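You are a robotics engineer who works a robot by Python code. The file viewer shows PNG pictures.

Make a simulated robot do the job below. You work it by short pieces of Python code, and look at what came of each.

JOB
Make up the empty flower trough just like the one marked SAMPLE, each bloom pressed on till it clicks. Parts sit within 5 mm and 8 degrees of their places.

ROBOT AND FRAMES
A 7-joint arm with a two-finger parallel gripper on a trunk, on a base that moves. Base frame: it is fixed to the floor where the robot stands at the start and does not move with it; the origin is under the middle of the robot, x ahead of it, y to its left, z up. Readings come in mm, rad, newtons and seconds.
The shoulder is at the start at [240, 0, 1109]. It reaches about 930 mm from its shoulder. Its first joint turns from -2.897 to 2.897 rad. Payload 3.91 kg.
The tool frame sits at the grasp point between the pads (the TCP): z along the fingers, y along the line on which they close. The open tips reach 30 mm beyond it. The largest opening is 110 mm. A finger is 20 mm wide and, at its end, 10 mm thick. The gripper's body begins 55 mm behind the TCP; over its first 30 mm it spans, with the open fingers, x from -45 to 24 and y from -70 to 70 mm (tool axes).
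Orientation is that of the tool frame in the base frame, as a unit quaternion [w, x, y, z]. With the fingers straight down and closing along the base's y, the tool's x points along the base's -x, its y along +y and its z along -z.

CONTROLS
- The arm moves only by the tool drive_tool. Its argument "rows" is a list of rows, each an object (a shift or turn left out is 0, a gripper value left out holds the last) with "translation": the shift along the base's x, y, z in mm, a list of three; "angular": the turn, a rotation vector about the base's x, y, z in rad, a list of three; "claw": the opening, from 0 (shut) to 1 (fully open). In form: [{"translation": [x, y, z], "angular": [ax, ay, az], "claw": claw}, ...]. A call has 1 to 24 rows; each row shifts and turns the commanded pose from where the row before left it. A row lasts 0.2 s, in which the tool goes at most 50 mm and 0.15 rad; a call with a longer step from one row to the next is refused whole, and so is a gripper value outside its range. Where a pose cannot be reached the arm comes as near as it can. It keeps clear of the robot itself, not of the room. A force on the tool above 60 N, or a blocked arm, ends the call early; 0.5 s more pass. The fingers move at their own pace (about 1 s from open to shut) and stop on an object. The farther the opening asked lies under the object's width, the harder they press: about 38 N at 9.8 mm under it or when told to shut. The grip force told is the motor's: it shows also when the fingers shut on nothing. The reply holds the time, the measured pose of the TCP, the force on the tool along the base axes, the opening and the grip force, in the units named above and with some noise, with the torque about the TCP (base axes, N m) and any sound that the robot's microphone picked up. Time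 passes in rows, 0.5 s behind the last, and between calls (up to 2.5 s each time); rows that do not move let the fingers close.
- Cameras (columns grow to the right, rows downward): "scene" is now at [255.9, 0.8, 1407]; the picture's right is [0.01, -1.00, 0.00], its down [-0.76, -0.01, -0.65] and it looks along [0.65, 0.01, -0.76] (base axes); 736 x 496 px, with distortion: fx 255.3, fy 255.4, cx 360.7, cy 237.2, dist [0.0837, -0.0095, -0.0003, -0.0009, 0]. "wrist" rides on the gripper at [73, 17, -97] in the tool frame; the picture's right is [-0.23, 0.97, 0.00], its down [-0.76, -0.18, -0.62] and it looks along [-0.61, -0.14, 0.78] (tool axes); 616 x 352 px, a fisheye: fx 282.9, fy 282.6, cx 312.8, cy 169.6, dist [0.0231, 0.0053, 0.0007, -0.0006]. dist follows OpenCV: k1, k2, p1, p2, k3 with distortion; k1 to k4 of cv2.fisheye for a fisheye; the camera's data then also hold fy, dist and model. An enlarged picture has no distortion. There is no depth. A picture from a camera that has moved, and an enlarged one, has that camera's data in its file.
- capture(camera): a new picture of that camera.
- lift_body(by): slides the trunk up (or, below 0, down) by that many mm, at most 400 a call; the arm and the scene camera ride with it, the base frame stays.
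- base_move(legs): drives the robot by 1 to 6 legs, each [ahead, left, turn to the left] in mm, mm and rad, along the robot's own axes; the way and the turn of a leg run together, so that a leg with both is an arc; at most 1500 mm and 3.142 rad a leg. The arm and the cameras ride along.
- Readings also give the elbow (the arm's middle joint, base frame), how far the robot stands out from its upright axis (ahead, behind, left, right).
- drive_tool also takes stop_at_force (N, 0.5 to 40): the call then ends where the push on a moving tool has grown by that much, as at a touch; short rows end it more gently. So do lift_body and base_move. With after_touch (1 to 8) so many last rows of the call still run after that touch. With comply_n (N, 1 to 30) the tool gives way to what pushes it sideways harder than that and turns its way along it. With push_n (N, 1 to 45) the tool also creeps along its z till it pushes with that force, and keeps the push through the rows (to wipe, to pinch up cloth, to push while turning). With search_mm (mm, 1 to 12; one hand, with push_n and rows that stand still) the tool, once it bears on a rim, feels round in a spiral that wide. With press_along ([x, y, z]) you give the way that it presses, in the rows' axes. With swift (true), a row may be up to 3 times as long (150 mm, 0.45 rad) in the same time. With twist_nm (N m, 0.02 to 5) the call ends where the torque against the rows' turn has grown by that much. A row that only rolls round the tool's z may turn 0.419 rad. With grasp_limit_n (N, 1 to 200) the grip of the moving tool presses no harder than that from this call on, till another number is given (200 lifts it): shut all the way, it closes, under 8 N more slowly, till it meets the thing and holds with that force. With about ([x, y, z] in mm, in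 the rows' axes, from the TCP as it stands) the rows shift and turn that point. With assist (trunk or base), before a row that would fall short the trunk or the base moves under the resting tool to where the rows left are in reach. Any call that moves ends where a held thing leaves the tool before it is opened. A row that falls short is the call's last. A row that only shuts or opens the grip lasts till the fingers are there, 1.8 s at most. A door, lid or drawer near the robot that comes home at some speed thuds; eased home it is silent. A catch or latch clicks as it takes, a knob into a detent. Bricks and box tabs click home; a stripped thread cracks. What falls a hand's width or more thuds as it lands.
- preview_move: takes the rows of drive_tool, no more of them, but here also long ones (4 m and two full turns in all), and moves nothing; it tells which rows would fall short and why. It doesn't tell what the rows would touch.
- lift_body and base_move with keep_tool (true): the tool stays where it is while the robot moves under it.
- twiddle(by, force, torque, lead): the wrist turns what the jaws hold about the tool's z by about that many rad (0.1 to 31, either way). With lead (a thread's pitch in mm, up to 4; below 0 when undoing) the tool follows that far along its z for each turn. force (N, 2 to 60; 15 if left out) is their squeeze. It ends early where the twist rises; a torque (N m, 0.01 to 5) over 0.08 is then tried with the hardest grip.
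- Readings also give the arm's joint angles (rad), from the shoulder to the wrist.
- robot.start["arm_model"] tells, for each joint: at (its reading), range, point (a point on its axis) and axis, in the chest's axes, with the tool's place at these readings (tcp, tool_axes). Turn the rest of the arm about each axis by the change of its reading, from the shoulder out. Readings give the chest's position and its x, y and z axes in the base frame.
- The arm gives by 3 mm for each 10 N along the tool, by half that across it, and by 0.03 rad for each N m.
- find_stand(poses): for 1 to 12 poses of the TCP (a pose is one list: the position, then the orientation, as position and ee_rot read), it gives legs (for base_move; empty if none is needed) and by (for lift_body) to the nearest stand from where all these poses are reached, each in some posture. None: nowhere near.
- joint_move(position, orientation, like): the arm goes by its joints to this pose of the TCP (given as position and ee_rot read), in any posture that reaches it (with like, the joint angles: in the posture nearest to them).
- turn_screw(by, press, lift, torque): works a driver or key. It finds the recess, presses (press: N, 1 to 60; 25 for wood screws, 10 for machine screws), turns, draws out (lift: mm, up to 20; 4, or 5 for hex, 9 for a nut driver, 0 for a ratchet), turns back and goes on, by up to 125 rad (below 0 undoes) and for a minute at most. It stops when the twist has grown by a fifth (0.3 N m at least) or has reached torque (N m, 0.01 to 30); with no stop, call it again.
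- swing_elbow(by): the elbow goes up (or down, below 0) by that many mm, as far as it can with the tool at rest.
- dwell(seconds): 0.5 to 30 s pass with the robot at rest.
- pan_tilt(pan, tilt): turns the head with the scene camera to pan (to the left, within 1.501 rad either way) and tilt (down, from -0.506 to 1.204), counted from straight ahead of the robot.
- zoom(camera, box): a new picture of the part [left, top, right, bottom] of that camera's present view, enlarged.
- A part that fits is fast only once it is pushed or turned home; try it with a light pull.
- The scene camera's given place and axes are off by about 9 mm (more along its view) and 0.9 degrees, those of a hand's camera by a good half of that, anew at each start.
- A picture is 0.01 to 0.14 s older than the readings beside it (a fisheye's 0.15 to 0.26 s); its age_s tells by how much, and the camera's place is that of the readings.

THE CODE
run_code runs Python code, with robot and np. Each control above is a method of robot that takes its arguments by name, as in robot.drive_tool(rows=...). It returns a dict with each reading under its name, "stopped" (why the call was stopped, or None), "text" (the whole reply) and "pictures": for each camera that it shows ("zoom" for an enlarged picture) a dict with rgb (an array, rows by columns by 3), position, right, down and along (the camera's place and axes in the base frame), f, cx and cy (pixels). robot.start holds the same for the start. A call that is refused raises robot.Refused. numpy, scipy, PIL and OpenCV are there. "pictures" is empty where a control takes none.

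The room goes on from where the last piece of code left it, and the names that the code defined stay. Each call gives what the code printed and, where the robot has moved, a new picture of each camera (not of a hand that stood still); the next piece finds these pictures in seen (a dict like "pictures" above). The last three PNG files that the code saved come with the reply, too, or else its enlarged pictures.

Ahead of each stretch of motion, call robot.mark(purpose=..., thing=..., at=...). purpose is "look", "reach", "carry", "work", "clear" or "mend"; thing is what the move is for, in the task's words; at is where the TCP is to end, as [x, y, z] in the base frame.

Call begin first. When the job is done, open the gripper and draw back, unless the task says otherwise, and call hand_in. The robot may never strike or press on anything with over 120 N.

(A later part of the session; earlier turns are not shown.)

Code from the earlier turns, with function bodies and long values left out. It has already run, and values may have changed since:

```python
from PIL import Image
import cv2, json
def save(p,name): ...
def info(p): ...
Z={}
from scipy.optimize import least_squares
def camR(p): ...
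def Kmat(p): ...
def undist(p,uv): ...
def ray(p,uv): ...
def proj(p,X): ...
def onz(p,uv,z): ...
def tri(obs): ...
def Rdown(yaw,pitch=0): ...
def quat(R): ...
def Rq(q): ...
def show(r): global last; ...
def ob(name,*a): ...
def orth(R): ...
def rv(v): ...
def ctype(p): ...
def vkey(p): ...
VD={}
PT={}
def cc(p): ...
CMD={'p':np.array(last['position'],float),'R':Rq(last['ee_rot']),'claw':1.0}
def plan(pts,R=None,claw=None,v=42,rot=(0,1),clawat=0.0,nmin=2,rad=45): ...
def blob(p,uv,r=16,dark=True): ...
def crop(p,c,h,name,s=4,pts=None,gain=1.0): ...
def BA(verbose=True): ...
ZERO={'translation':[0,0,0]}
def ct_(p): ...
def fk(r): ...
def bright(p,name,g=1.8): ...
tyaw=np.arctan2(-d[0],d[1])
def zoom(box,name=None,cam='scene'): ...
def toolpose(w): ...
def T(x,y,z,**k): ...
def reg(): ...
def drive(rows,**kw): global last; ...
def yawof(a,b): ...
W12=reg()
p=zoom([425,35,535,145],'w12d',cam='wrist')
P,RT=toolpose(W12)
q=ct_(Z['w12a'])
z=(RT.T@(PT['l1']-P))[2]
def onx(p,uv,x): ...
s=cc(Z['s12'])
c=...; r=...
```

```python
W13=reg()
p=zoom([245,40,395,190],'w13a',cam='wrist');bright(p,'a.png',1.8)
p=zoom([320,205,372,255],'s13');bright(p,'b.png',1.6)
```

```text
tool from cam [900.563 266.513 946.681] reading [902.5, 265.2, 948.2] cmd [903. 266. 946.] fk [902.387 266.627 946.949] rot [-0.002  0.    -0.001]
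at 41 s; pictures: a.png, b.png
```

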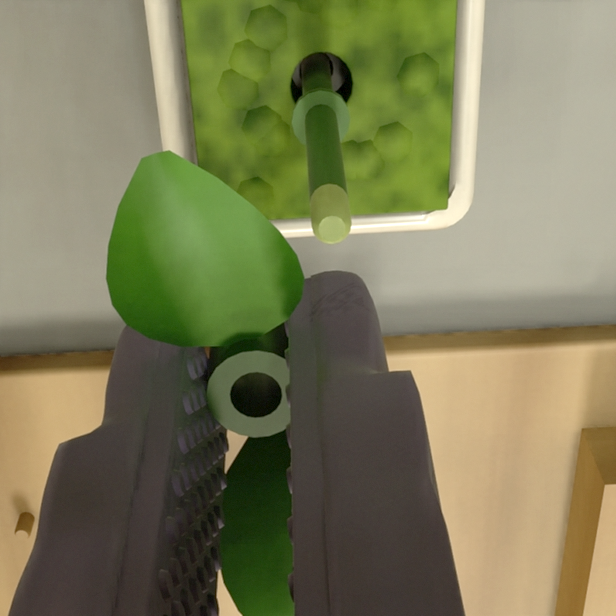

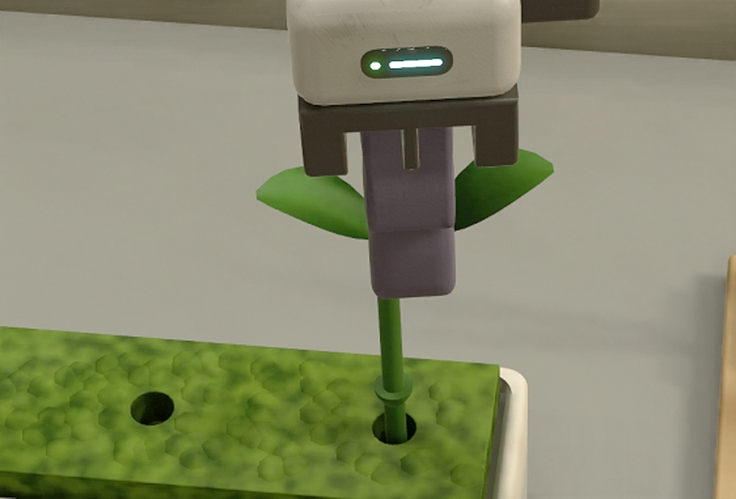

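```python
w=cc(Z['w13a']);s=cc(Z['s13']);P,RT=toolpose(W13);q=ct_(Z['w13a'])
tip,e=tri([(w,(332,229)),(cc(Z['s12']),(386,187))]);print('tip',tip,e,RT.T@(tip-P))
col,e=tri([(w,(321,118)),(cc(Z['s12']),(393,311))]);print('col',col,e,RT.T@(col-P))
mh,e=tri([(w,(321.5,82)),(s,(394,428))]);print('moss hole',mh,e)
lt,e=tri([(w,(158,153)),(s,(256,196))]);print('leaf L',RT.T@(lt-P),e)
o,d=ray(s,(554,168));o=RT.T@(o-P);d=RT.T@d;print('leaf R',o+d*(0.5-o[1])/d[1])
o,d=ray(s,(256,196));o=RT.T@(o-P);d=RT.T@d;print('leaf L',o+d*(-0.7-o[1])/d[1])
for z in (17,18,19,20): print(z,onz(q,(255.5,395),z),np.linalg.norm(onz(q,(207.5,393),z)-onz(q,(255.5,395),z))*2,np.linalg.norm(onz(q,(255,351),z)-onz(q,(255,438),z)))
for uv in [(371,260),(455,260)]:
    o,d=ray(s,uv);o=RT.T@(o-P);d=RT.T@d;print('finger edge',o+d*(-13-o[1])/d[1])
```

```text
tip [913.59  274.937 898.879] [1.05, 1.05] [ 7.309 13.756 47.781]
col [913.317 275.124 848.22 ] [0.93, 0.93] [ 7.643 13.513 98.439]
moss hole [914.078 275.851 828.899] [1.0, 1.0]
leaf L [37.627  0.448  4.619] [0.51, 0.51]
leaf R [-36.281   0.5     1.117]
leaf L [37.06  -0.7    3.144]
17 [ 1.543  0.669 17.   ] 12.461407828706358 13.094530908245954
18 [ 0.962  0.498 18.   ] 12.566297153817136 13.204749314423482
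19 [ 0.381  0.328 19.   ] 12.671186478927924 13.31496772060101
20 [-0.2    0.157 20.   ] 12.776075804038687 13.42518612677854
finger edge [ 10.041 -13.     15.533]
finger edge [-10.606 -13.     17.512]
at 41 s; pictures: none, as the robot has not moved
```

```python
r=drive([T(8,6,-4),T(3.0,2.1,-3),T(0.6,0.3,-2),T(0,0,-1.5),T(0,0,-1.5),T(0,0,-1.5),T(0,0,-2),T(0,0,-3),T(0,0,-4.5),T(0,0,-34),T(0,0,-3),T(0,0,-2),T(0,0,-1.5),T(0,0,-1.5),T(0,0,-1.5)],stop_at_force=4)
```

```text
clock: 46.0
position: [913.6, 274.2, 882.9]
ee_rot: [0.0, 0.673, 0.739, -0.001]
wrist_force: [0.6, 0.2, 0.9]
ft_torque: [0.04, 0.0, 0.0]
opening: 11.8
gripper_force: 19.4
joint angles: [0.841, 1.623, -1.67, 1.911, -1.555, 1.461, -0.597]
elbow: [708.0, -23.0, 1127.8]
stopped in row 15: the force on the tool changed by as much as was asked; the commanded pose now lies on the row's line, as far along as the tool got
cmd [914.6   274.4   882.918] err [-1.    -0.2   -0.018] rot err [-0.001  0.001  0.001]
at 46 s; pictures: scene, wrist
```

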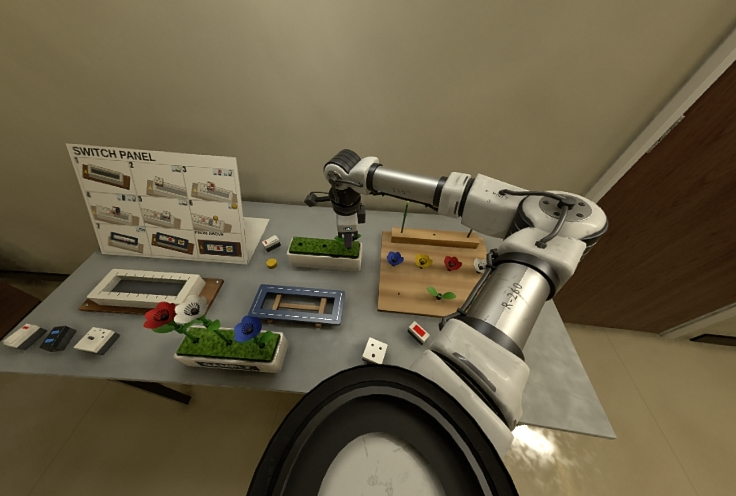

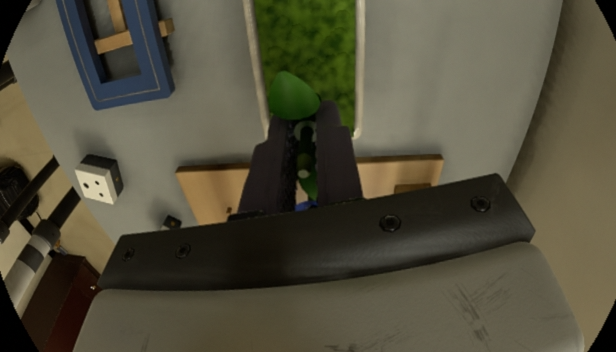

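```python
def rect(p,c,z,h=36,s=5,gam=0.6):
    "top view of plane z around c; up = +x, left = +y"
    n=2*h*s;a=(np.arange(n)-n/2+.5)/s;Y,X=np.meshgrid(c[1]-a,c[0]-a)
    uv=proj(cc(p),np.c_[X.ravel(),Y.ravel(),np.full(n*n,z)]).astype(np.float32).reshape(n,n,2)
    im=cv2.remap(np.asarray(p['rgb']).astype(np.uint8),uv[...,0],uv[...,1],cv2.INTER_LINEAR)
    im=(255*(im/255.)**gam).astype(np.uint8).copy()
    for r_ in (20,25): cv2.circle(im,(n//2,n//2),r_*s,(255,0,255),1)
    return im
dz=9
ims=[rect(Z[k],PT[n],PT[n][2]+dz) for k,n in [('b0b','bB'),('b1b','bB'),('w12d','bB'),('w8b','bB'),('w8c','bY'),('b1b','bY'),('w8c','bR'),('b1c','bR'),('b1c','bW')]]
Image.fromarray(np.vstack([np.hstack(ims[i:i+3]) for i in (0,3,6)])).save('a.png')
ims=[rect(Z[k],PT[n],PT[n][2]+dz) for k,n in [('s0b','s_bB'),('s2','s_bB'),('w1','s_bB'),('s0a','s_bW'),('s1','s_bW'),('w1','s_bW'),('s0a','s_bR'),('s1','s_bR'),('w1','s_bR')]]
Image.fromarray(np.vstack([np.hstack(ims[i:i+3]) for i in (0,3,6)])).save('b.png')
```

```text
at 46 s; pictures: a.png, b.png
```

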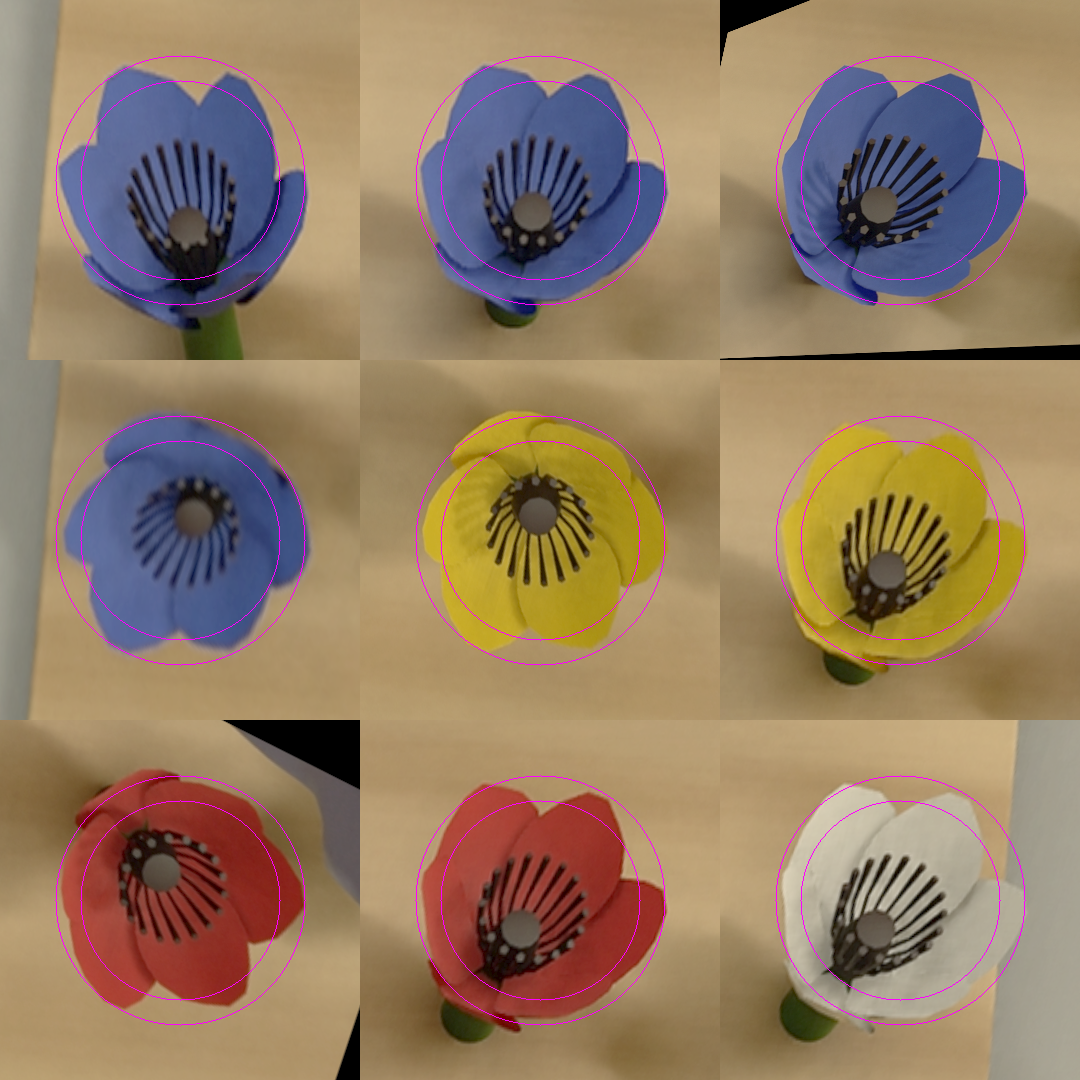

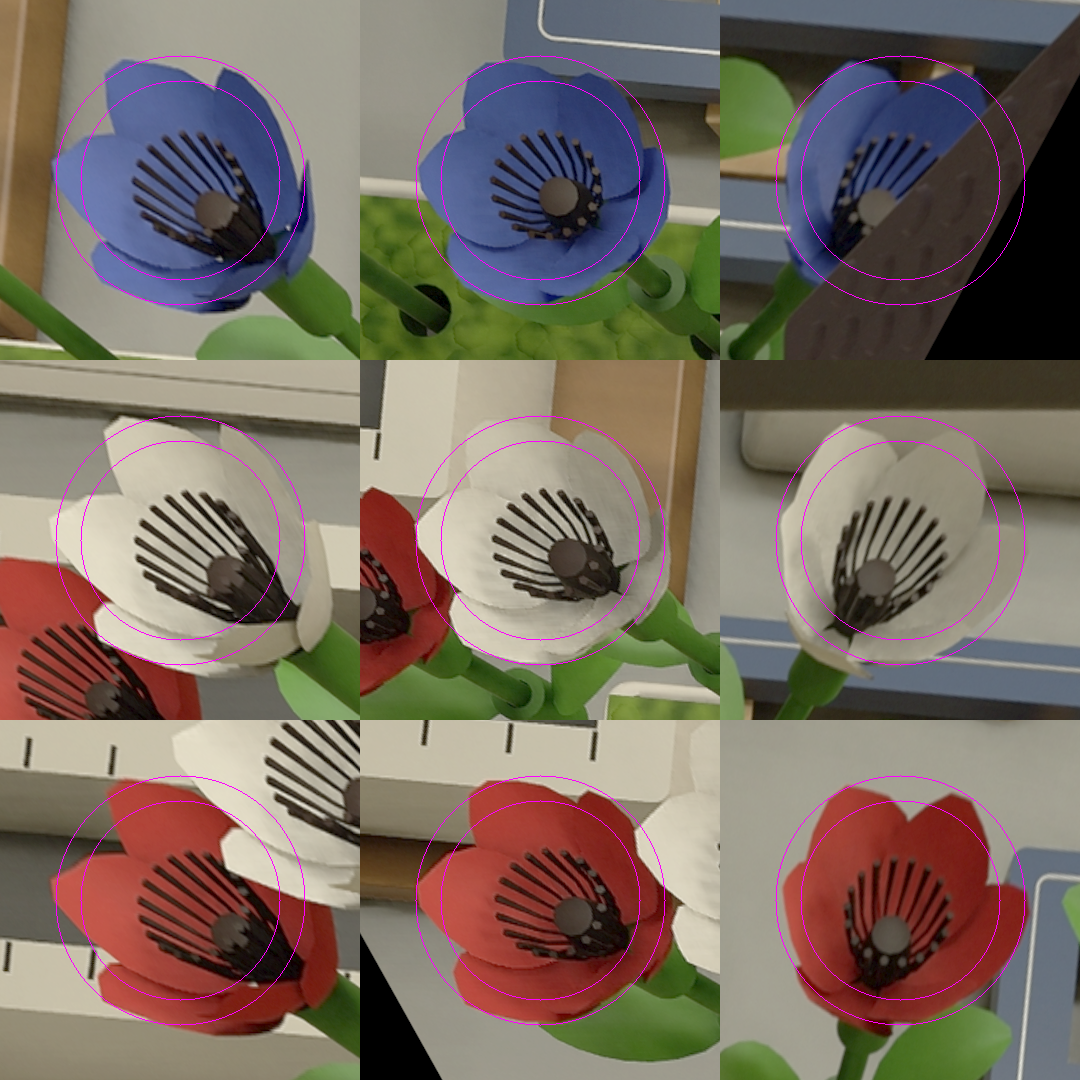

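```python
W14=reg();p=zoom([245,60,395,210],'w14a',cam='wrist');bright(p,'a.png',1.8)
robot.mark(purpose='clear',thing='leaf pair for the short stem',at=[914.6,274.4,883])
r=drive([T(0,0,0,claw=0.26)])
c=CMD['p'].copy();l=PT['bB'];BYAW=np.radians(-4.5)
robot.mark(purpose='reach',thing='blue bloom',at=[float(l[0]),float(l[1]),820])
r=drive(plan([(c[0],c[1],952),(l[0]+0.3,l[1],925),(l[0]+0.3,l[1],850)],Rdown(BYAW-np.pi/2),claw=0.58,v=36,rad=[26,55],rot=(0.25,0.9))+[ZERO,ZERO])
```

```text
tool from cam [912.658 275.685 882.937] reading [913.6, 274.2, 882.9] cmd [914.6   274.4   882.918] fk [914.203 275.41  883.124] rot [-0.002  0.001 -0.001]
clock: 46.5
position: [913.5, 274.2, 882.8]
ee_rot: [0.0, 0.673, 0.739, -0.001]
wrist_force: [-0.2, 0.5, 0.2]
mean force: [0.35, -0.16, 0.3]
ft_torque: [0.01, 0.04, -0.04]
opening: 28.8
gripper_force: 0.1
joint angles: [0.843, 1.623, -1.67, 1.913, -1.555, 1.461, -0.597]
elbow: [708.0, -23.0, 1127.8]
cmd [914.6   274.4   882.918] err [-1.1   -0.2   -0.118] rot err [-0.001  0.001  0.001]
clock: 48.8
position: [899.7, 142.4, 848.3]
ee_rot: [-0.001, 0.732, 0.682, 0.001]
wrist_force: [-0.8, -0.2, -0.1]
mean force: [0.47, -0.15, -0.74]
ft_torque: [0.0, 0.03, -0.04]
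opening: 64.0
gripper_force: 0.0
joint angles: [1.136, 1.588, -1.735, 1.934, -1.611, 1.408, -0.7]
elbow: [630.8, -88.4, 1111.5]
cmd [899.295 143.209 850.   ] err [ 0.405 -0.809 -1.7  ] rot err [ 0.003 -0.     0.008]
at 49 s; pictures: scene, wrist, a.png
```

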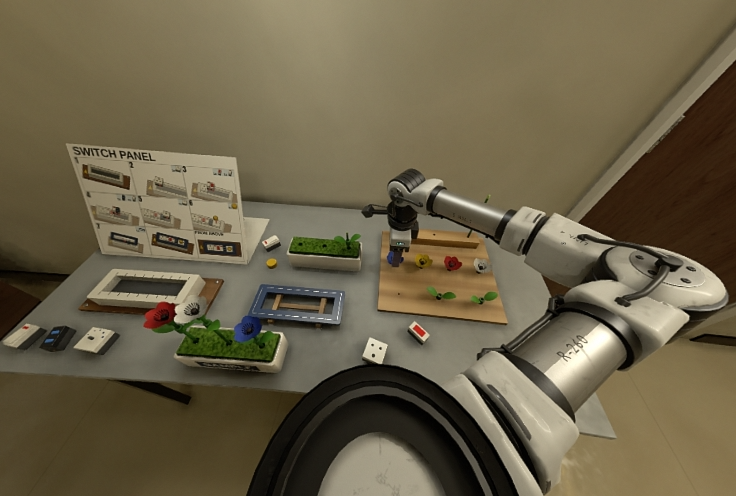

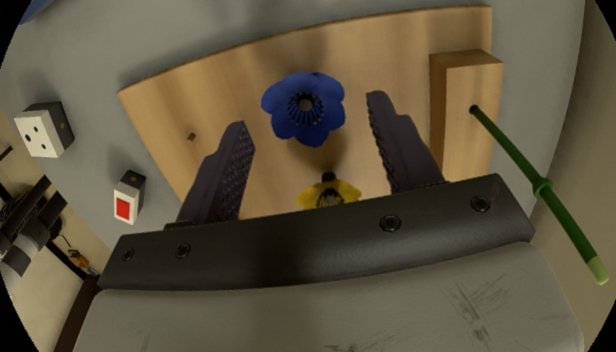

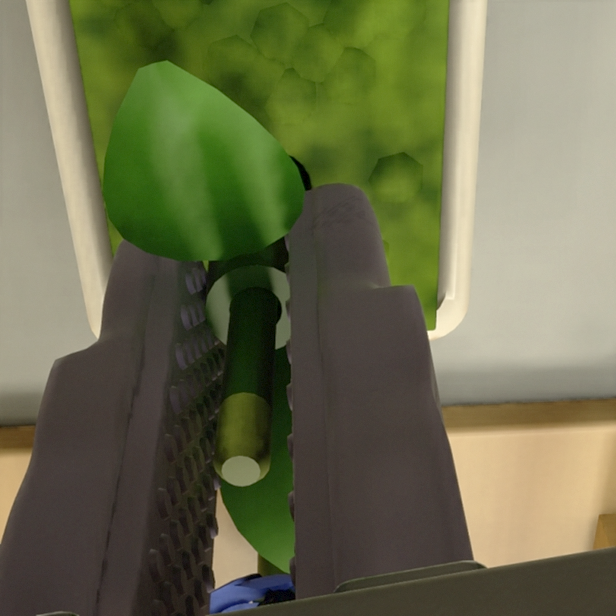

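```python
W15=reg()
p=zoom([230,30,390,190],'w15a',cam='wrist');bright(p,'a.png',1.5)
p=zoom([320,212,372,262],'s15');bright(p,'b.png',1.6)
P,RT=toolpose(W15);print(RT.T@(PT['bB']-P),proj(cc(Z['w15a']),PT['bB']))
```

```text
tool from cam [900.197 142.27  848.679] reading [899.7, 142.4, 848.3] cmd [899.295 143.209 850.   ] fk [900.563 143.32  848.839] rot [0.001 0.001 0.007]
[ 0.818 -1.193 52.962] [[294.498 306.024]]
at 49 s; pictures: a.png, b.png
```

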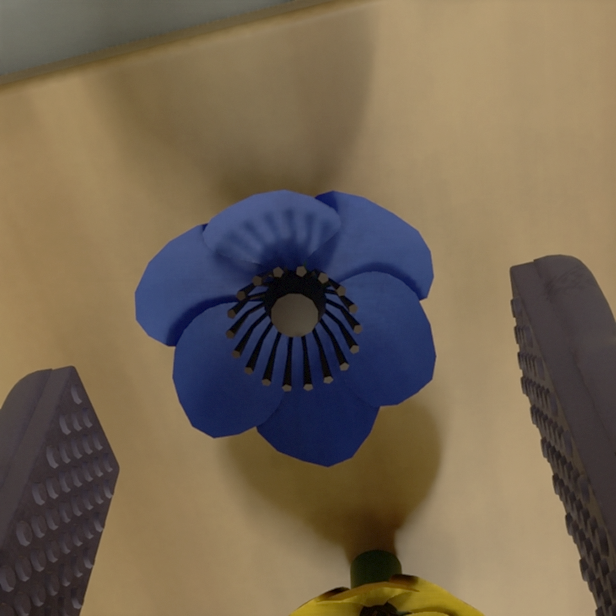

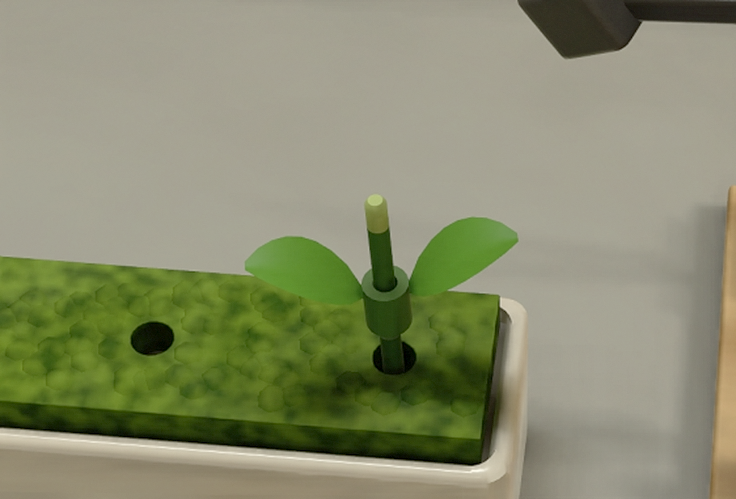

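```python
from scipy import ndimage as ndi
def stamens(p,c,rad,thr=None,dbg=None):
    a=np.asarray(p['rgb']).astype(float);a=ndi.gaussian_filter(a,(0.8,0.8,0));yy,xx=np.mgrid[:a.shape[0],:a.shape[1]]
    ref=np.median(a[int(c[1])-4:int(c[1])+5,int(c[0])-4:int(c[0])+5].reshape(-1,3),0)
    ch=a/(a.sum(2,keepdims=True)+1e-6);g=a.sum(2)/ref.sum()
    m=(np.linalg.norm(ch-ref/ref.sum(),axis=2)<0.09)&(g>0.55)&(g<1.6)&((xx-c[0])**2+(yy-c[1])**2<rad**2)
    m=ndi.binary_opening(m,iterations=2);L,n=ndi.label(m);out=[]
    for i in range(1,n+1):
        k=L==i;out.append((round(xx[k].mean(),1),round(yy[k].mean(),1),int(k.sum())))
    return np.array(out)
A=stamens(Z['w15a'],(295,314),90);B=stamens(Z['w12d'],(228,335),130);print(A,B)
```

```text
[[ 300.7  271.    63. ]
 [ 277.9  271.8   54. ]
 [ 322.5  278.    56. ]
 [ 256.6  280.5   37. ]
 [ 340.   290.8   49. ]
 [ 294.5  314.8 1536. ]
 [ 352.   308.    37. ]
 [ 232.   314.    13. ]
 [ 357.   328.4   31. ]
 [ 229.   334.    13. ]
 [ 354.   348.    37. ]
 [ 235.3  353.7   21. ]
 [ 343.8  365.3   27. ]
 [ 248.5  370.    18. ]
 [ 327.8  378.7   32. ]
 [ 266.   381.5   24. ]
 [ 308.   386.    23. ]
 [ 286.5  387.    28. ]] [[ 273.3  273.6   95. ]
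 [ 299.7  275.3   69. ]
 [ 243.3  280.7  102. ]
 [ 320.3  285.3   58. ]
 [ 214.8  298.2  121. ]
 [ 331.9  303.8   41. ]
 [ 226.9  334.7 2314. ]
 [ 191.1  321.5  110. ]
 [ 332.5  328.5   28. ]
 [ 175.5  347.   101. ]
 [ 323.6  354.    23. ]
 [ 169.2  372.4   95. ]
 [ 305.   379.5   22. ]
 [ 172.2  393.8   76. ]
 [ 282.   399.5   22. ]
 [ 183.5  410.2   51. ]
 [ 254.   414.4   23. ]
 [ 203.4  419.4   42. ]
 [ 227.8  420.9   40. ]]
at 49 s; pictures: none, as the robot has not moved
```

```python
def split(A):
    i=np.argmax(A[:,2]);return A[i,:2],np.delete(A,i,0)[:,:2]
def ringpts(r,h,ph):
    a=ph+np.arange(18)*np.pi/9;return np.c_[r*np.cos(a),r*np.sin(a),np.full(18,h)]
def rres(p,A,C,R,r,h,ph):
    d,t=split(A);uv=proj(p,np.vstack([C,C+ringpts(r,h,ph)@R.T]));D=t[:,None]-uv[None,1:];j=np.linalg.norm(D,axis=2).argmin(1)
    return np.r_[3*(d-uv[0]),D[np.arange(len(t)),j].ravel()]
best=None
for ph in np.arange(0,0.35,0.07):
    f=lambda x:np.r_[rres(cc(Z['w15a']),A,x[:3],np.eye(3),*x[3:6]),rres(cc(Z['w12d']),B,x[:3]+x[6:9],np.eye(3),*x[3:6]),x[6:9]/1.0]
    s=least_squares(f,np.r_[onz(cc(Z['w15a']),(294.5,314.8),796),12,7,ph,onz(cc(Z['w12d']),(227,334.7),796)-onz(cc(Z['w15a']),(294.5,314.8),796)])
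    if best is None or s.cost<best.cost: best=s
print(best.x,best.cost);RING=best.x[3:5].copy()
P,RT=toolpose(W15);print(RT.T@(best.x[:3]-P))
def bloompose(p,A,z0):
    q=ct_(p);best=None
    for ph in np.arange(0,0.35,0.07):
      for t0 in (0,0.15,-0.15):
        f=lambda x:rres(q,A,x[:3],rv([x[3],x[4],0]),RING[0],-RING[1],x[5])
        s=least_squares(f,np.r_[onz(q,split(A)[0],z0),0,t0,ph],loss='soft_l1')
        if best is None or s.cost<best.cost: best=s
    x=best.x;ax=rv([x[3],x[4],0])[:,2];print('centre',x[:3],'axis',ax,'phase',np.degrees(x[5])%20,'cost',best.cost,'at z0',onz(q,split(A)[0],z0));return x[:3],ax
bloompose(Z['w15a'],A,53)
q=ct_(Z['w15a'])
for uv in [(328,467),(215,438),(134,305),(432,260),(437,365),(275,190)]: X=onz(q,uv,44);print(X)
```

```text
[898.745 142.435 797.358  10.456   6.11    0.085   0.25    0.643  -1.472] 7.080402143414434
[ 0.029 -1.39  51.323]
centre [ 0.156 -1.343 51.022] axis [-0.004  0.002  1.   ] phase 0.8095241147297242 cost 1.9774134647566566 at z0 [-0.761 -1.607 53.   ]
[-26.73   -1.935  44.   ]
[-16.046 -19.865  44.   ]
[ 11.085 -24.863  44.   ]
[ 7.261 22.777 44.   ]
[-10.981  20.526  44.   ]
[23.449  1.964 44.   ]
at 49 s; pictures: none, as the robot has not moved
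```

```python
c=CMD['p'].copy()
r=drive(plan([(c[0]-0.9,c[1]-0.3,c[2]-29.5)],v=15)+[T(0,0,0,claw=0.0)],grasp_limit_n=12)
```

```text
clock: 51.4
position: [898.4, 142.0, 819.5]
ee_rot: [-0.001, 0.735, 0.678, 0.0]
wrist_force: [-0.8, 0.5, 0.4]
ft_torque: [0.01, 0.05, 0.01]
opening: 48.6
gripper_force: 10.9
joint angles: [1.134, 1.539, -1.777, 1.925, -1.67, 1.388, -0.688]
elbow: [627.7, -88.0, 1092.3]
cmd [898.395 142.909 820.5  ] err [ 0.005 -0.909 -1.   ] rot err [ 0.001  0.001 -0.002]
at 51 s; pictures: scene, wrist
```

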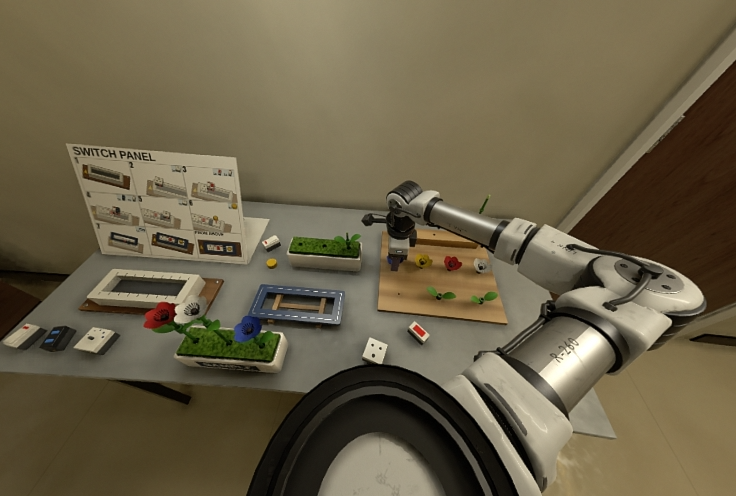

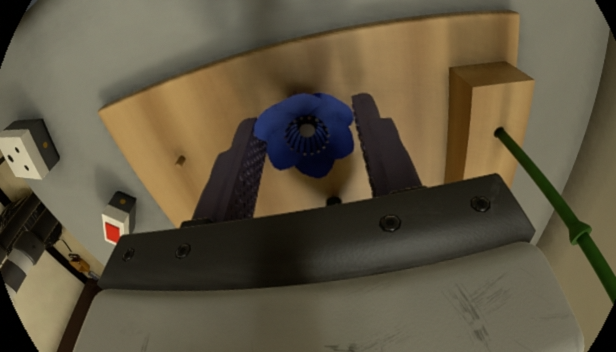

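```python
W16=reg()
p=zoom([230,50,390,210],'w16a',cam='wrist');bright(p,'a.png',1.7)
p=zoom([370,235,425,285],'s16');bright(p,'b.png',1.6)
```

```text
tool from cam [898.103 142.218 818.561] reading [898.4, 142.0, 819.5] cmd [898.395 142.909 820.5  ] fk [898.123 143.522 819.891] rot [ 0.002  0.001 -0.002]
at 51 s; pictures: a.png, b.png
```

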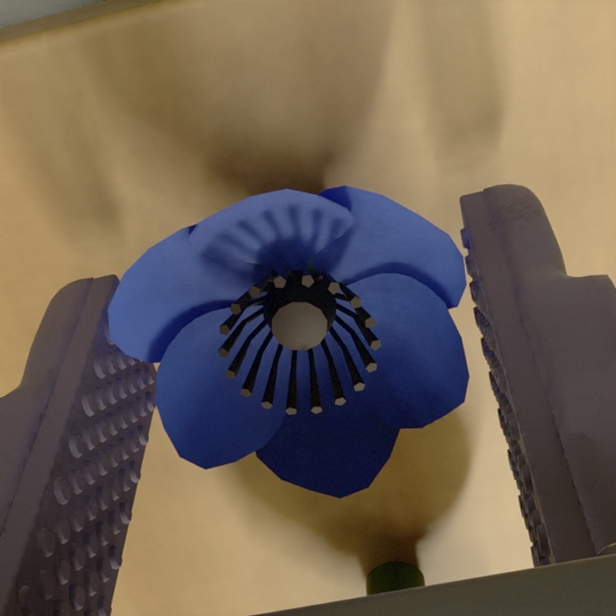

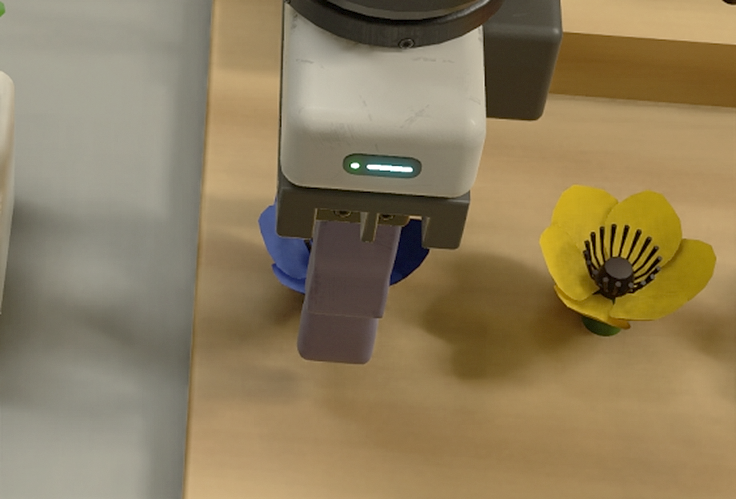

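```python
A16=stamens(Z['w16a'],(300,325),110);print(len(A16));bloompose(Z['w16a'],A16,21.5)
c=CMD['p'].copy()
robot.mark(purpose='carry',thing='blue bloom',at=[914.5,276,936])
r=drive(plan([(c[0],c[1],870),(c[0]+5,c[1]+40,975),(914,259,973),(914,259,958)],v=36,rad=[22,50,20])+[ZERO,ZERO],grasp_limit_n=25)
```

```text
15
centre [-0.077  0.197 21.298] axis [-0.008 -0.007  1.   ] phase 0.43475613940438385 cost 0.9543111878246759 at z0 [-0.193  0.189 21.5  ]
clock: 53.7
position: [914.8, 259.5, 956.6]
ee_rot: [-0.001, 0.735, 0.678, 0.001]
wrist_force: [0.3, -0.5, -0.3]
mean force: [0.35, -0.07, -0.2]
ft_torque: [-0.02, 0.01, -0.02]
opening: 48.5
gripper_force: 22.5
joint angles: [0.887, 1.73, -1.555, 1.904, -1.412, 1.532, -0.473]
elbow: [698.1, -29.7, 1170.1]
cmd [914. 259. 958.] err [ 0.8  0.5 -1.4] rot err [ 0.003 -0.    -0.002]
at 54 s; pictures: scene, wrist
```

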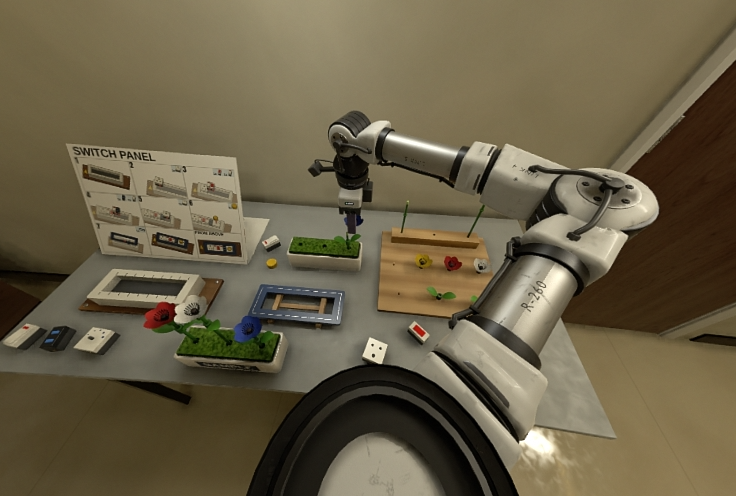

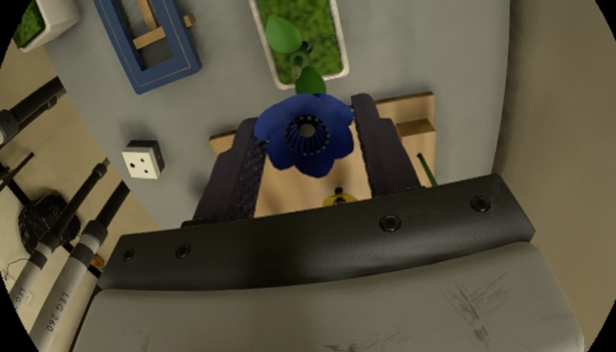

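```python
W17=reg()
p=zoom([230,30,390,190],'w17a',cam='wrist');bright(p,'a.png',1.7)
p=zoom([320,205,372,255],'s17');bright(p,'b.png',1.6)
```

```text
tool from cam [914.328 258.702 956.044] reading [914.8, 259.5, 956.6] cmd [914. 259. 958.] fk [915.347 258.969 957.014] rot [ 0.002 -0.001 -0.002]
at 54 s; pictures: a.png, b.png
```

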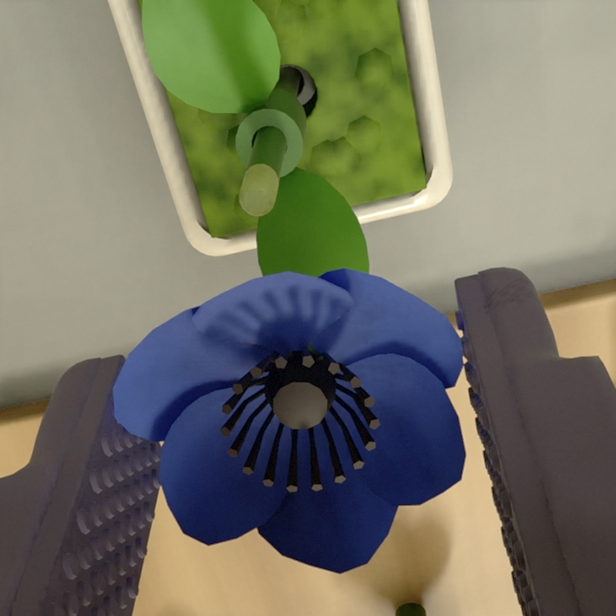

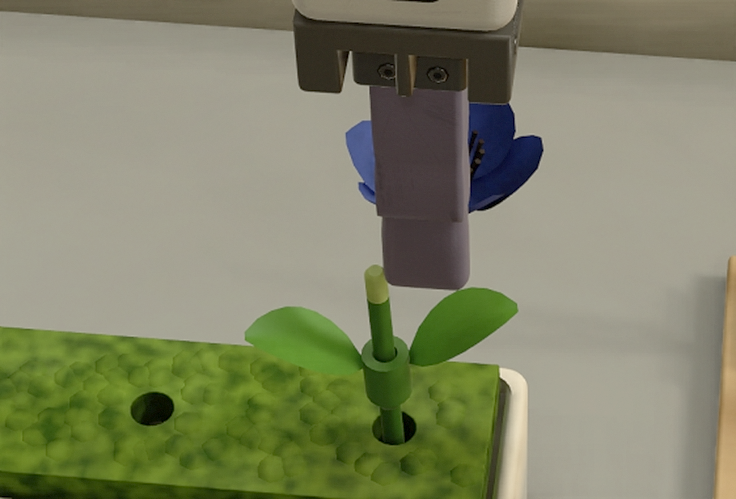

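```python
A17=stamens(Z['w17a'],(300,405),110);print(len(A17));C,ax=bloompose(Z['w17a'],A17,21.5)
w=cc(Z['w17a']);s=cc(Z['s17']);P,RT=toolpose(W17)
tip,e=tri([(w,(257,203)),(s,(375,271))]);print('tip',tip,e,RT.T@(tip-P))
sl,e=tri([(w,(269,142)),(s,(386,354))]);print('sleeve',sl,e,RT.T@(sl-P))
mh,e=tri([(w,(291,92)),(s,(394,428))]);print('moss hole',mh,e,RT.T@(mh-P))
tt=RT.T@(onz(w,(257,203),tip[2])-P);sock=C+ax*27;print(tt,sock,'move',RT@(tt-sock))
crop(Z['w17a'],(265,170),60,'a.png',6,[(257,203),(269,142)],1.8)
```

```text
15
centre [-0.201  0.168 21.524] axis [-0.007 -0.008  1.   ] phase 0.417706498380074 cost 0.965911499620469 at z0 [-0.184  0.199 21.5  ]
tip [912.47  276.863 898.286] [0.2, 0.2] [17.835 -3.34  57.793]
sleeve [912.785 275.836 863.747] [0.18, 0.18] [16.766 -2.957 92.33 ]
moss hole [915.762 275.026 827.553] [0.06, 0.06] [ 16.124   0.06  128.524]
[17.642 -3.263 57.793] [-0.401 -0.047 48.523] move [-1.745 18.262 -9.235]
at 54 s; pictures: a.png
```

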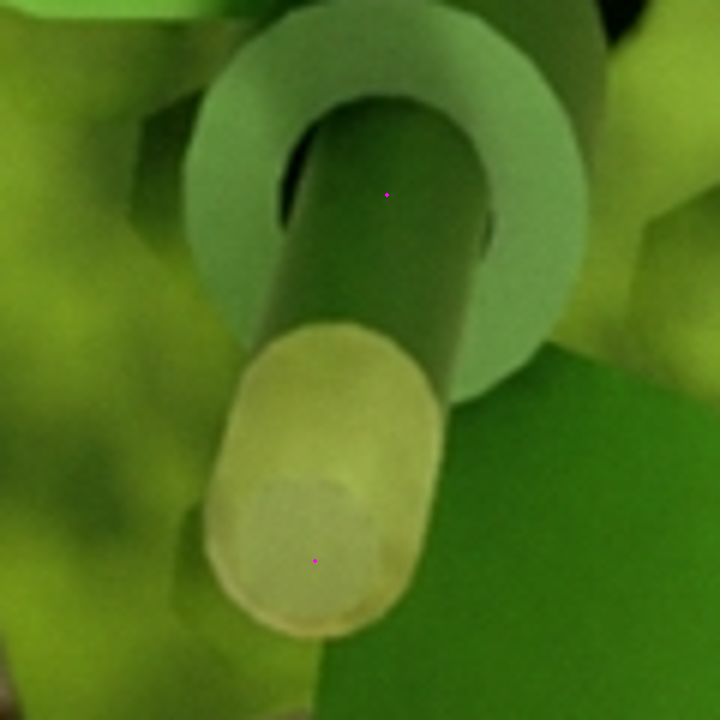

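```python
r=drive([T(-0.7,13,-3),T(-0.3,4.2,-2.5),T(0,1.0,-2),T(0,0,-1.5),T(0,0,-1.5),T(0,0,-1.5),T(0,0,-1.5),T(0,0,-1.5),T(0.7,-1.1,-1.5),T(0.7,-1.1,-1.5),T(0,0,-1.5),T(0,0,-1.5),T(0,0,-1.5),T(0,0,-1.5),T(0,0,-1.5)],stop_at_force=4)
```

```text
clock: 57.6
position: [914.0, 274.4, 935.9]
ee_rot: [-0.001, 0.735, 0.678, 0.001]
wrist_force: [1.1, 0.0, 0.3]
ft_torque: [-0.03, -0.1, 0.01]
opening: 48.5
gripper_force: 22.8
joint angles: [0.852, 1.707, -1.595, 1.908, -1.45, 1.501, -0.438]
elbow: [705.6, -20.8, 1160.3]
heard: snap
stopped in row 15: the force on the tool changed by as much as was asked; the commanded pose now lies on the row's line, as far along as the tool got
cmd [914.4   275.    935.989] err [-0.4   -0.6   -0.089] rot err [ 0.003 -0.    -0.002]
at 58 s; pictures: scene, wrist
```

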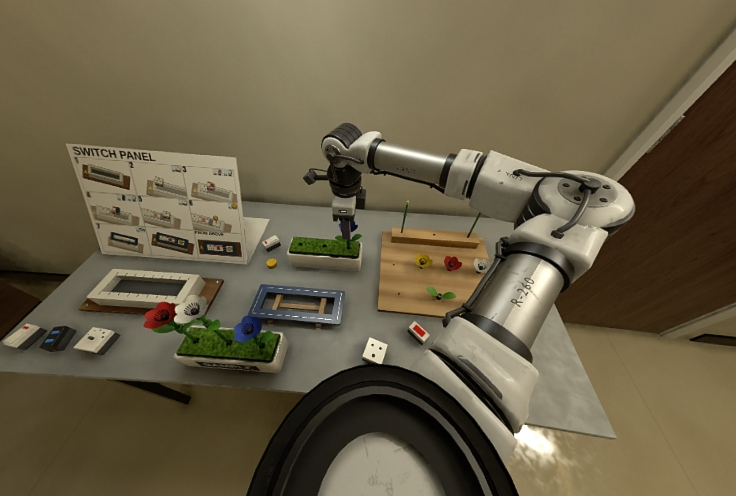

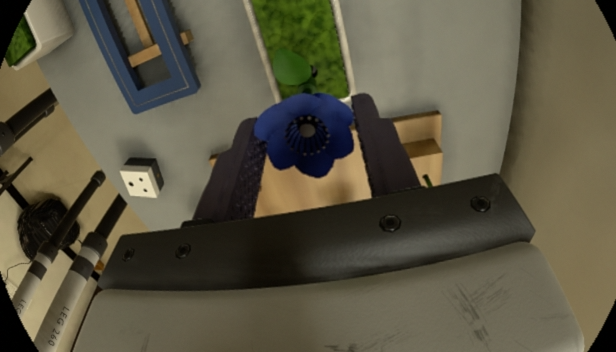

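```python
pa=zoom([325,215,367,255],'s18a')
robot.mark(purpose='work',thing='blue bloom',at=[914.4,275,940])
r=drive([T(0,0,2),T(0,0,2)],stop_at_force=4)
pb=zoom([325,215,367,255],'s18b')
Image.fromarray((255*(np.hstack([pa['rgb'][:,150:600],pb['rgb'][:,150:600]])/255.)**0.7).astype(np.uint8)).save('a.png')
```

```text
clock: 58.4
position: [915.8, 274.8, 936.7]
ee_rot: [-0.001, 0.735, 0.678, 0.001]
wrist_force: [-0.2, 0.4, -0.1]
ft_torque: [-0.01, -0.16, 0.02]
opening: 48.5
gripper_force: 22.9
joint angles: [0.85, 1.712, -1.588, 1.908, -1.445, 1.504, -0.438]
elbow: [705.1, -20.7, 1161.6]
cmd [914.4   275.    939.989] err [ 1.4   -0.2   -3.289] rot err [ 0.003 -0.    -0.002]
at 58 s; pictures: scene, wrist, a.png
```

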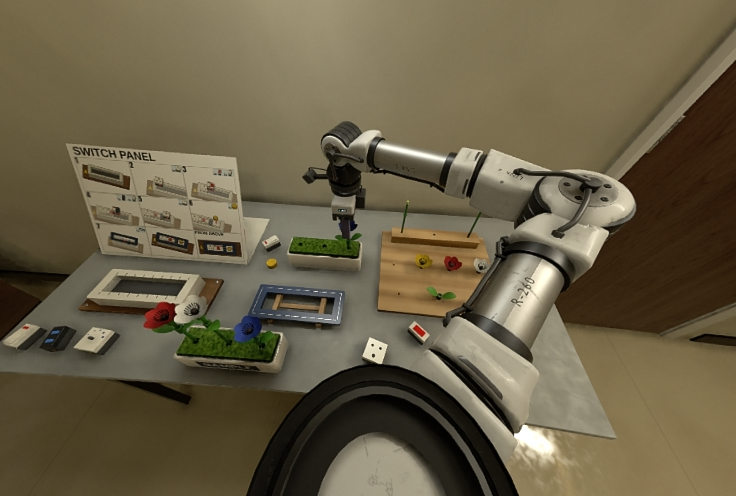

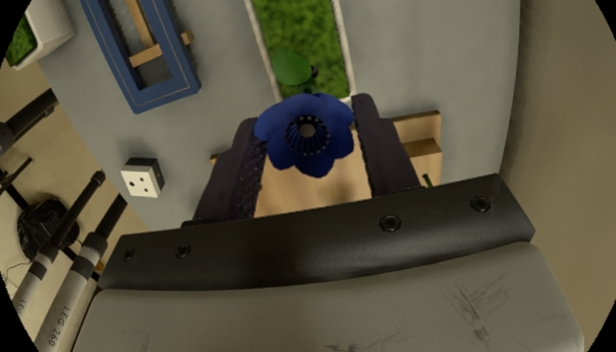

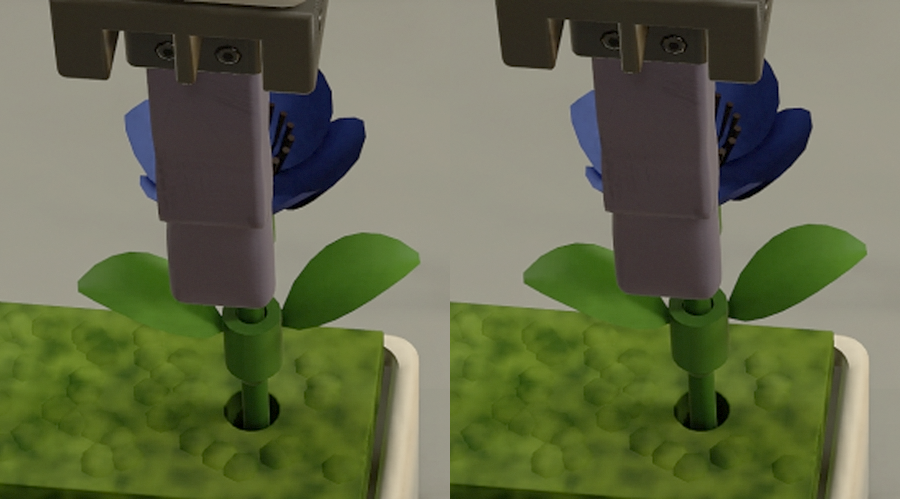

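```python
robot.mark(purpose='work',thing='blue bloom',at=[914.4,275,936])
r=drive([T(0,0,-2.5),T(0,0,-1.5)],stop_at_force=6)
robot.mark(purpose='clear',thing='blue bloom',at=[914.4,275,936])
r=drive([T(0,0,0,claw=0.58)])
c=CMD['p'].copy();s=PT['stM_tip'];h=PT['stM_h']
robot.mark(purpose='reach',thing='medium stem',at=[1002,112,912])
r=drive(plan([(c[0],c[1],990),(h[0]+0.5,s[1]+0.8,995),(h[0]+0.5,s[1]+0.8,s[2]+45)],Rdown(tyaw-np.pi/2),claw=0.3,clawat=0.25,v=36,rad=[28,30])+[ZERO,ZERO])
```

```text
clock: 59.1
position: [915.7, 274.5, 935.3]
ee_rot: [-0.001, 0.735, 0.678, 0.001]
wrist_force: [0.5, 0.0, 0.7]
ft_torque: [-0.01, -0.11, -0.04]
opening: 48.5
gripper_force: 23.0
joint angles: [0.852, 1.709, -1.595, 1.909, -1.45, 1.501, -0.438]
elbow: [704.5, -18.3, 1160.3]
cmd [914.4   275.    935.989] err [ 1.3   -0.5   -0.689] rot err [ 0.003 -0.    -0.002]
clock: 59.8
position: [914.6, 273.7, 933.5]
ee_rot: [0.0, 0.735, 0.678, 0.002]
wrist_force: [-0.1, 0.6, 0.5]
mean force: [0.58, -0.28, 0.87]
ft_torque: [-0.01, -0.03, 0.02]
opening: 63.4
gripper_force: 0.0
joint angles: [0.853, 1.707, -1.597, 1.915, -1.452, 1.499, -0.435]
elbow: [704.6, -21.2, 1160.9]
cmd [914.4   275.    935.989] err [ 0.2   -1.3   -2.489] rot err [ 0.003 -0.003 -0.002]
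clock: 62.2
position: [1003.5, 110.5, 969.5]
ee_rot: [0.002, 0.737, 0.676, 0.0]
wrist_force: [0.9, -0.5, -0.1]
mean force: [0.05, 0.44, -0.2]
ft_torque: [0.01, -0.01, 0.0]
opening: 33.3
gripper_force: 0.0
joint angles: [0.958, 1.716, -1.567, 1.51, -1.431, 1.581, -0.932]
elbow: [677.4, -46.0, 1161.5]
cmd [1001.649  111.703  968.78 ] err [ 1.851 -1.203  0.72 ] rot err [-0.003 -0.003  0.003]
at 62 s; pictures: scene, wrist
```

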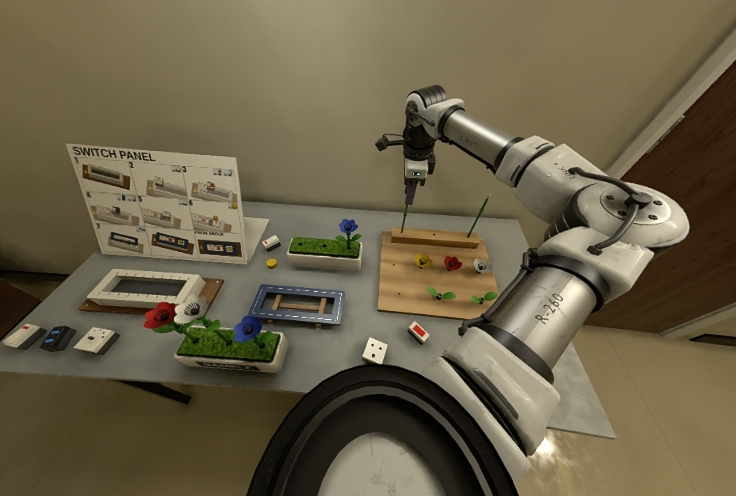

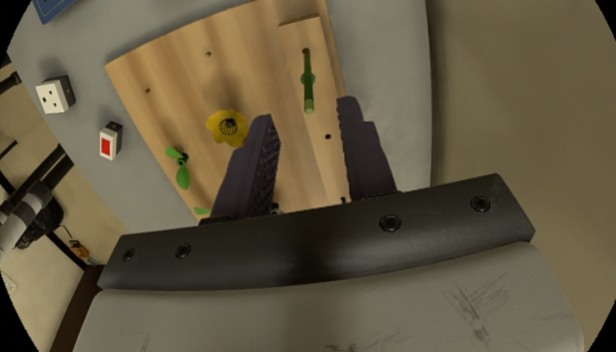

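```python
W19=reg()
p=zoom([240,20,390,170],'w19a',cam='wrist');bright(p,'a.png',1.5)
p=zoom([320,208,372,258],'s19');bright(p,'b.png',1.6)
p=zoom([375,180,440,240],'s19b');bright(p,'c.png',1.5)
```

```text
tool from cam [1003.01   110.935  968.995] reading [1003.5, 110.5, 969.5] cmd [1001.649  111.703  968.78 ] fk [1003.8    111.775  969.058] rot [-0.003 -0.005  0.004]
at 62 s; pictures: a.png, b.png, c.png
```

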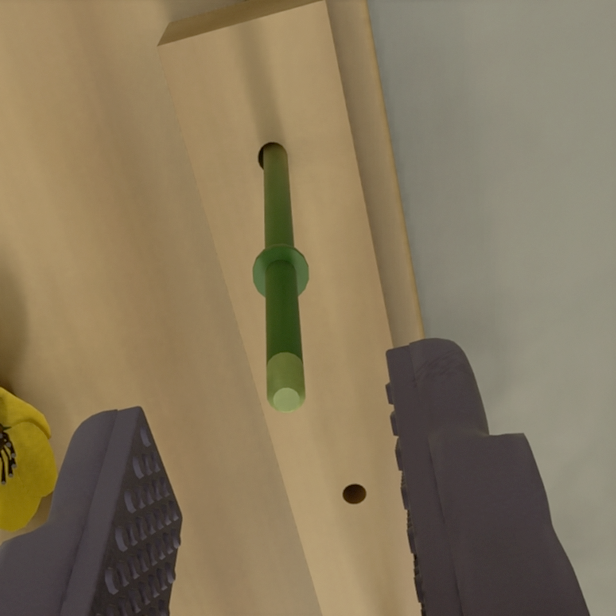

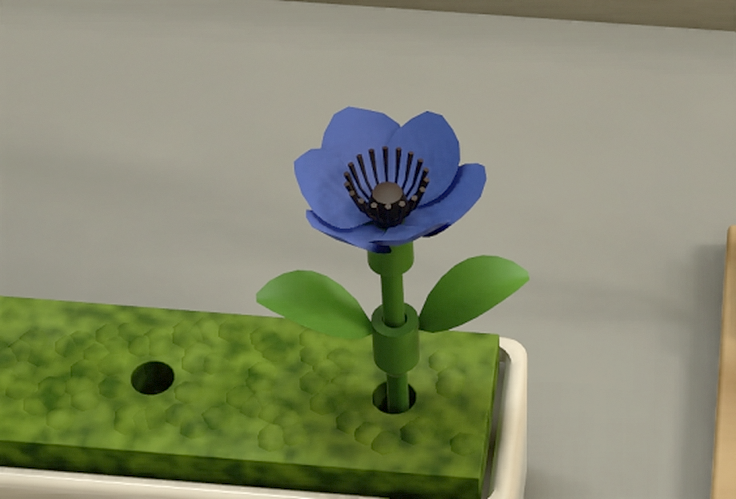

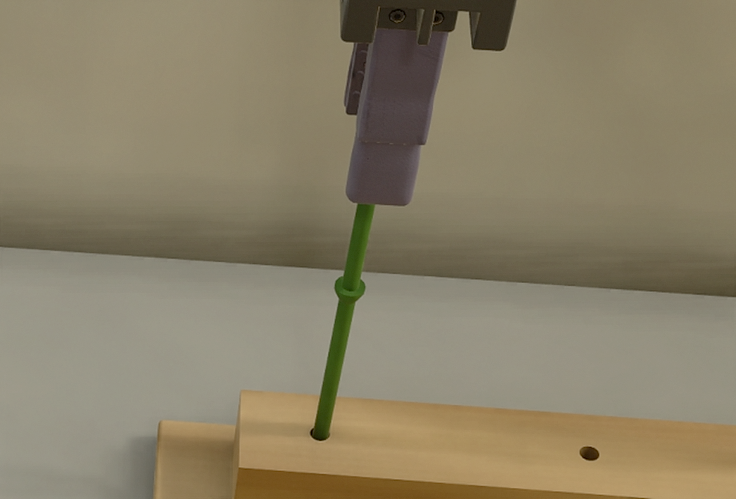

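```python
ob('stM_tip','w19a',(286,399));ob('stM_col','w19a',(281,272),'s19b',(350,287));ob('stM_h','w19a',(273,157),'s19b',(320,434));ob('stS_h','w19a',(354.5,493.5),'s19b',(589.5,453.5))
ob('rackFL','w19a',(158,45));ob('rackBL','s19b',(241,390))
BA()
P,RT=toolpose(W19);print(P,VD[vkey(W19)])
for n in ['stM_tip','stM_col','stM_h']: print(n,PT[n],CMD['R'].T@(PT[n]-P))
print(onx(cc(Z['s19']),(387,192),914.7),PT['s_bB'],PT['s_hB'])
for n in ['tH1','tH2','tH3','l2','l3','bR','bW','stL_tip','stL_col','stL_h']: print(n,PT[n])
```

```text
cost 89.75444680136013 scene [-8.272  2.969 12.175  0.211 -5.051  0.706] +- [1.358 1.549 1.123 1.993 1.767 1.504]
wrist [ 4.279  4.33  -2.717 -2.991 -9.539  5.87 ] +- [0.413 0.361 0.483 1.846 2.058 1.716]
rms 0.45435121959234853 [(('s_lW_R', 'w2c'), 1.6), (('s_lB_R', 'w2c'), 1.5), (('s_hB', 'w2c'), 1.5), (('s_lB_L', 'w1'), 1.5), (('s_lR_L', 's1'), 1.4), (('s_mFR', 'w1'), 1.3)] [0.277 0.032 0.179 0.347 0.152 0.258 0.456 0.146 0.234 0.05  0.061 0.298 0.387] [0.623 0.27  0.661 0.876 0.836 0.462]
[1003.267  111.353  968.483] [ 0.258  0.328 -0.446  0.001 -0.    -0.   ]
stM_tip [1004.396  110.644  925.085] [-0.604  1.188 43.398]
stM_col [1003.434  112.073  874.696] [ 0.733  0.102 93.787]
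stM_h [1001.029  114.018  799.839] [  2.454  -2.468 168.644]
[914.7   273.278 914.237] [651.847 447.094 912.833] [650.475 446.585 828.838]
tH1 [927.198 413.575 814.09 ]
tH2 [921.261 343.914 814.056]
tH3 [914.996 274.401 814.02 ]
l2 [793.771  32.153 786.838]
l3 [784.382 -72.284 786.865]
bR [883.922 -15.929 796.154]
bW [876.903 -95.191 796.09 ]
stL_tip [988.317 -89.25  959.107]
stL_col [987.09  -87.766 908.946]
stL_h [982.638 -84.375 799.833]
at 62 s; pictures: none, as the robot has not moved
```

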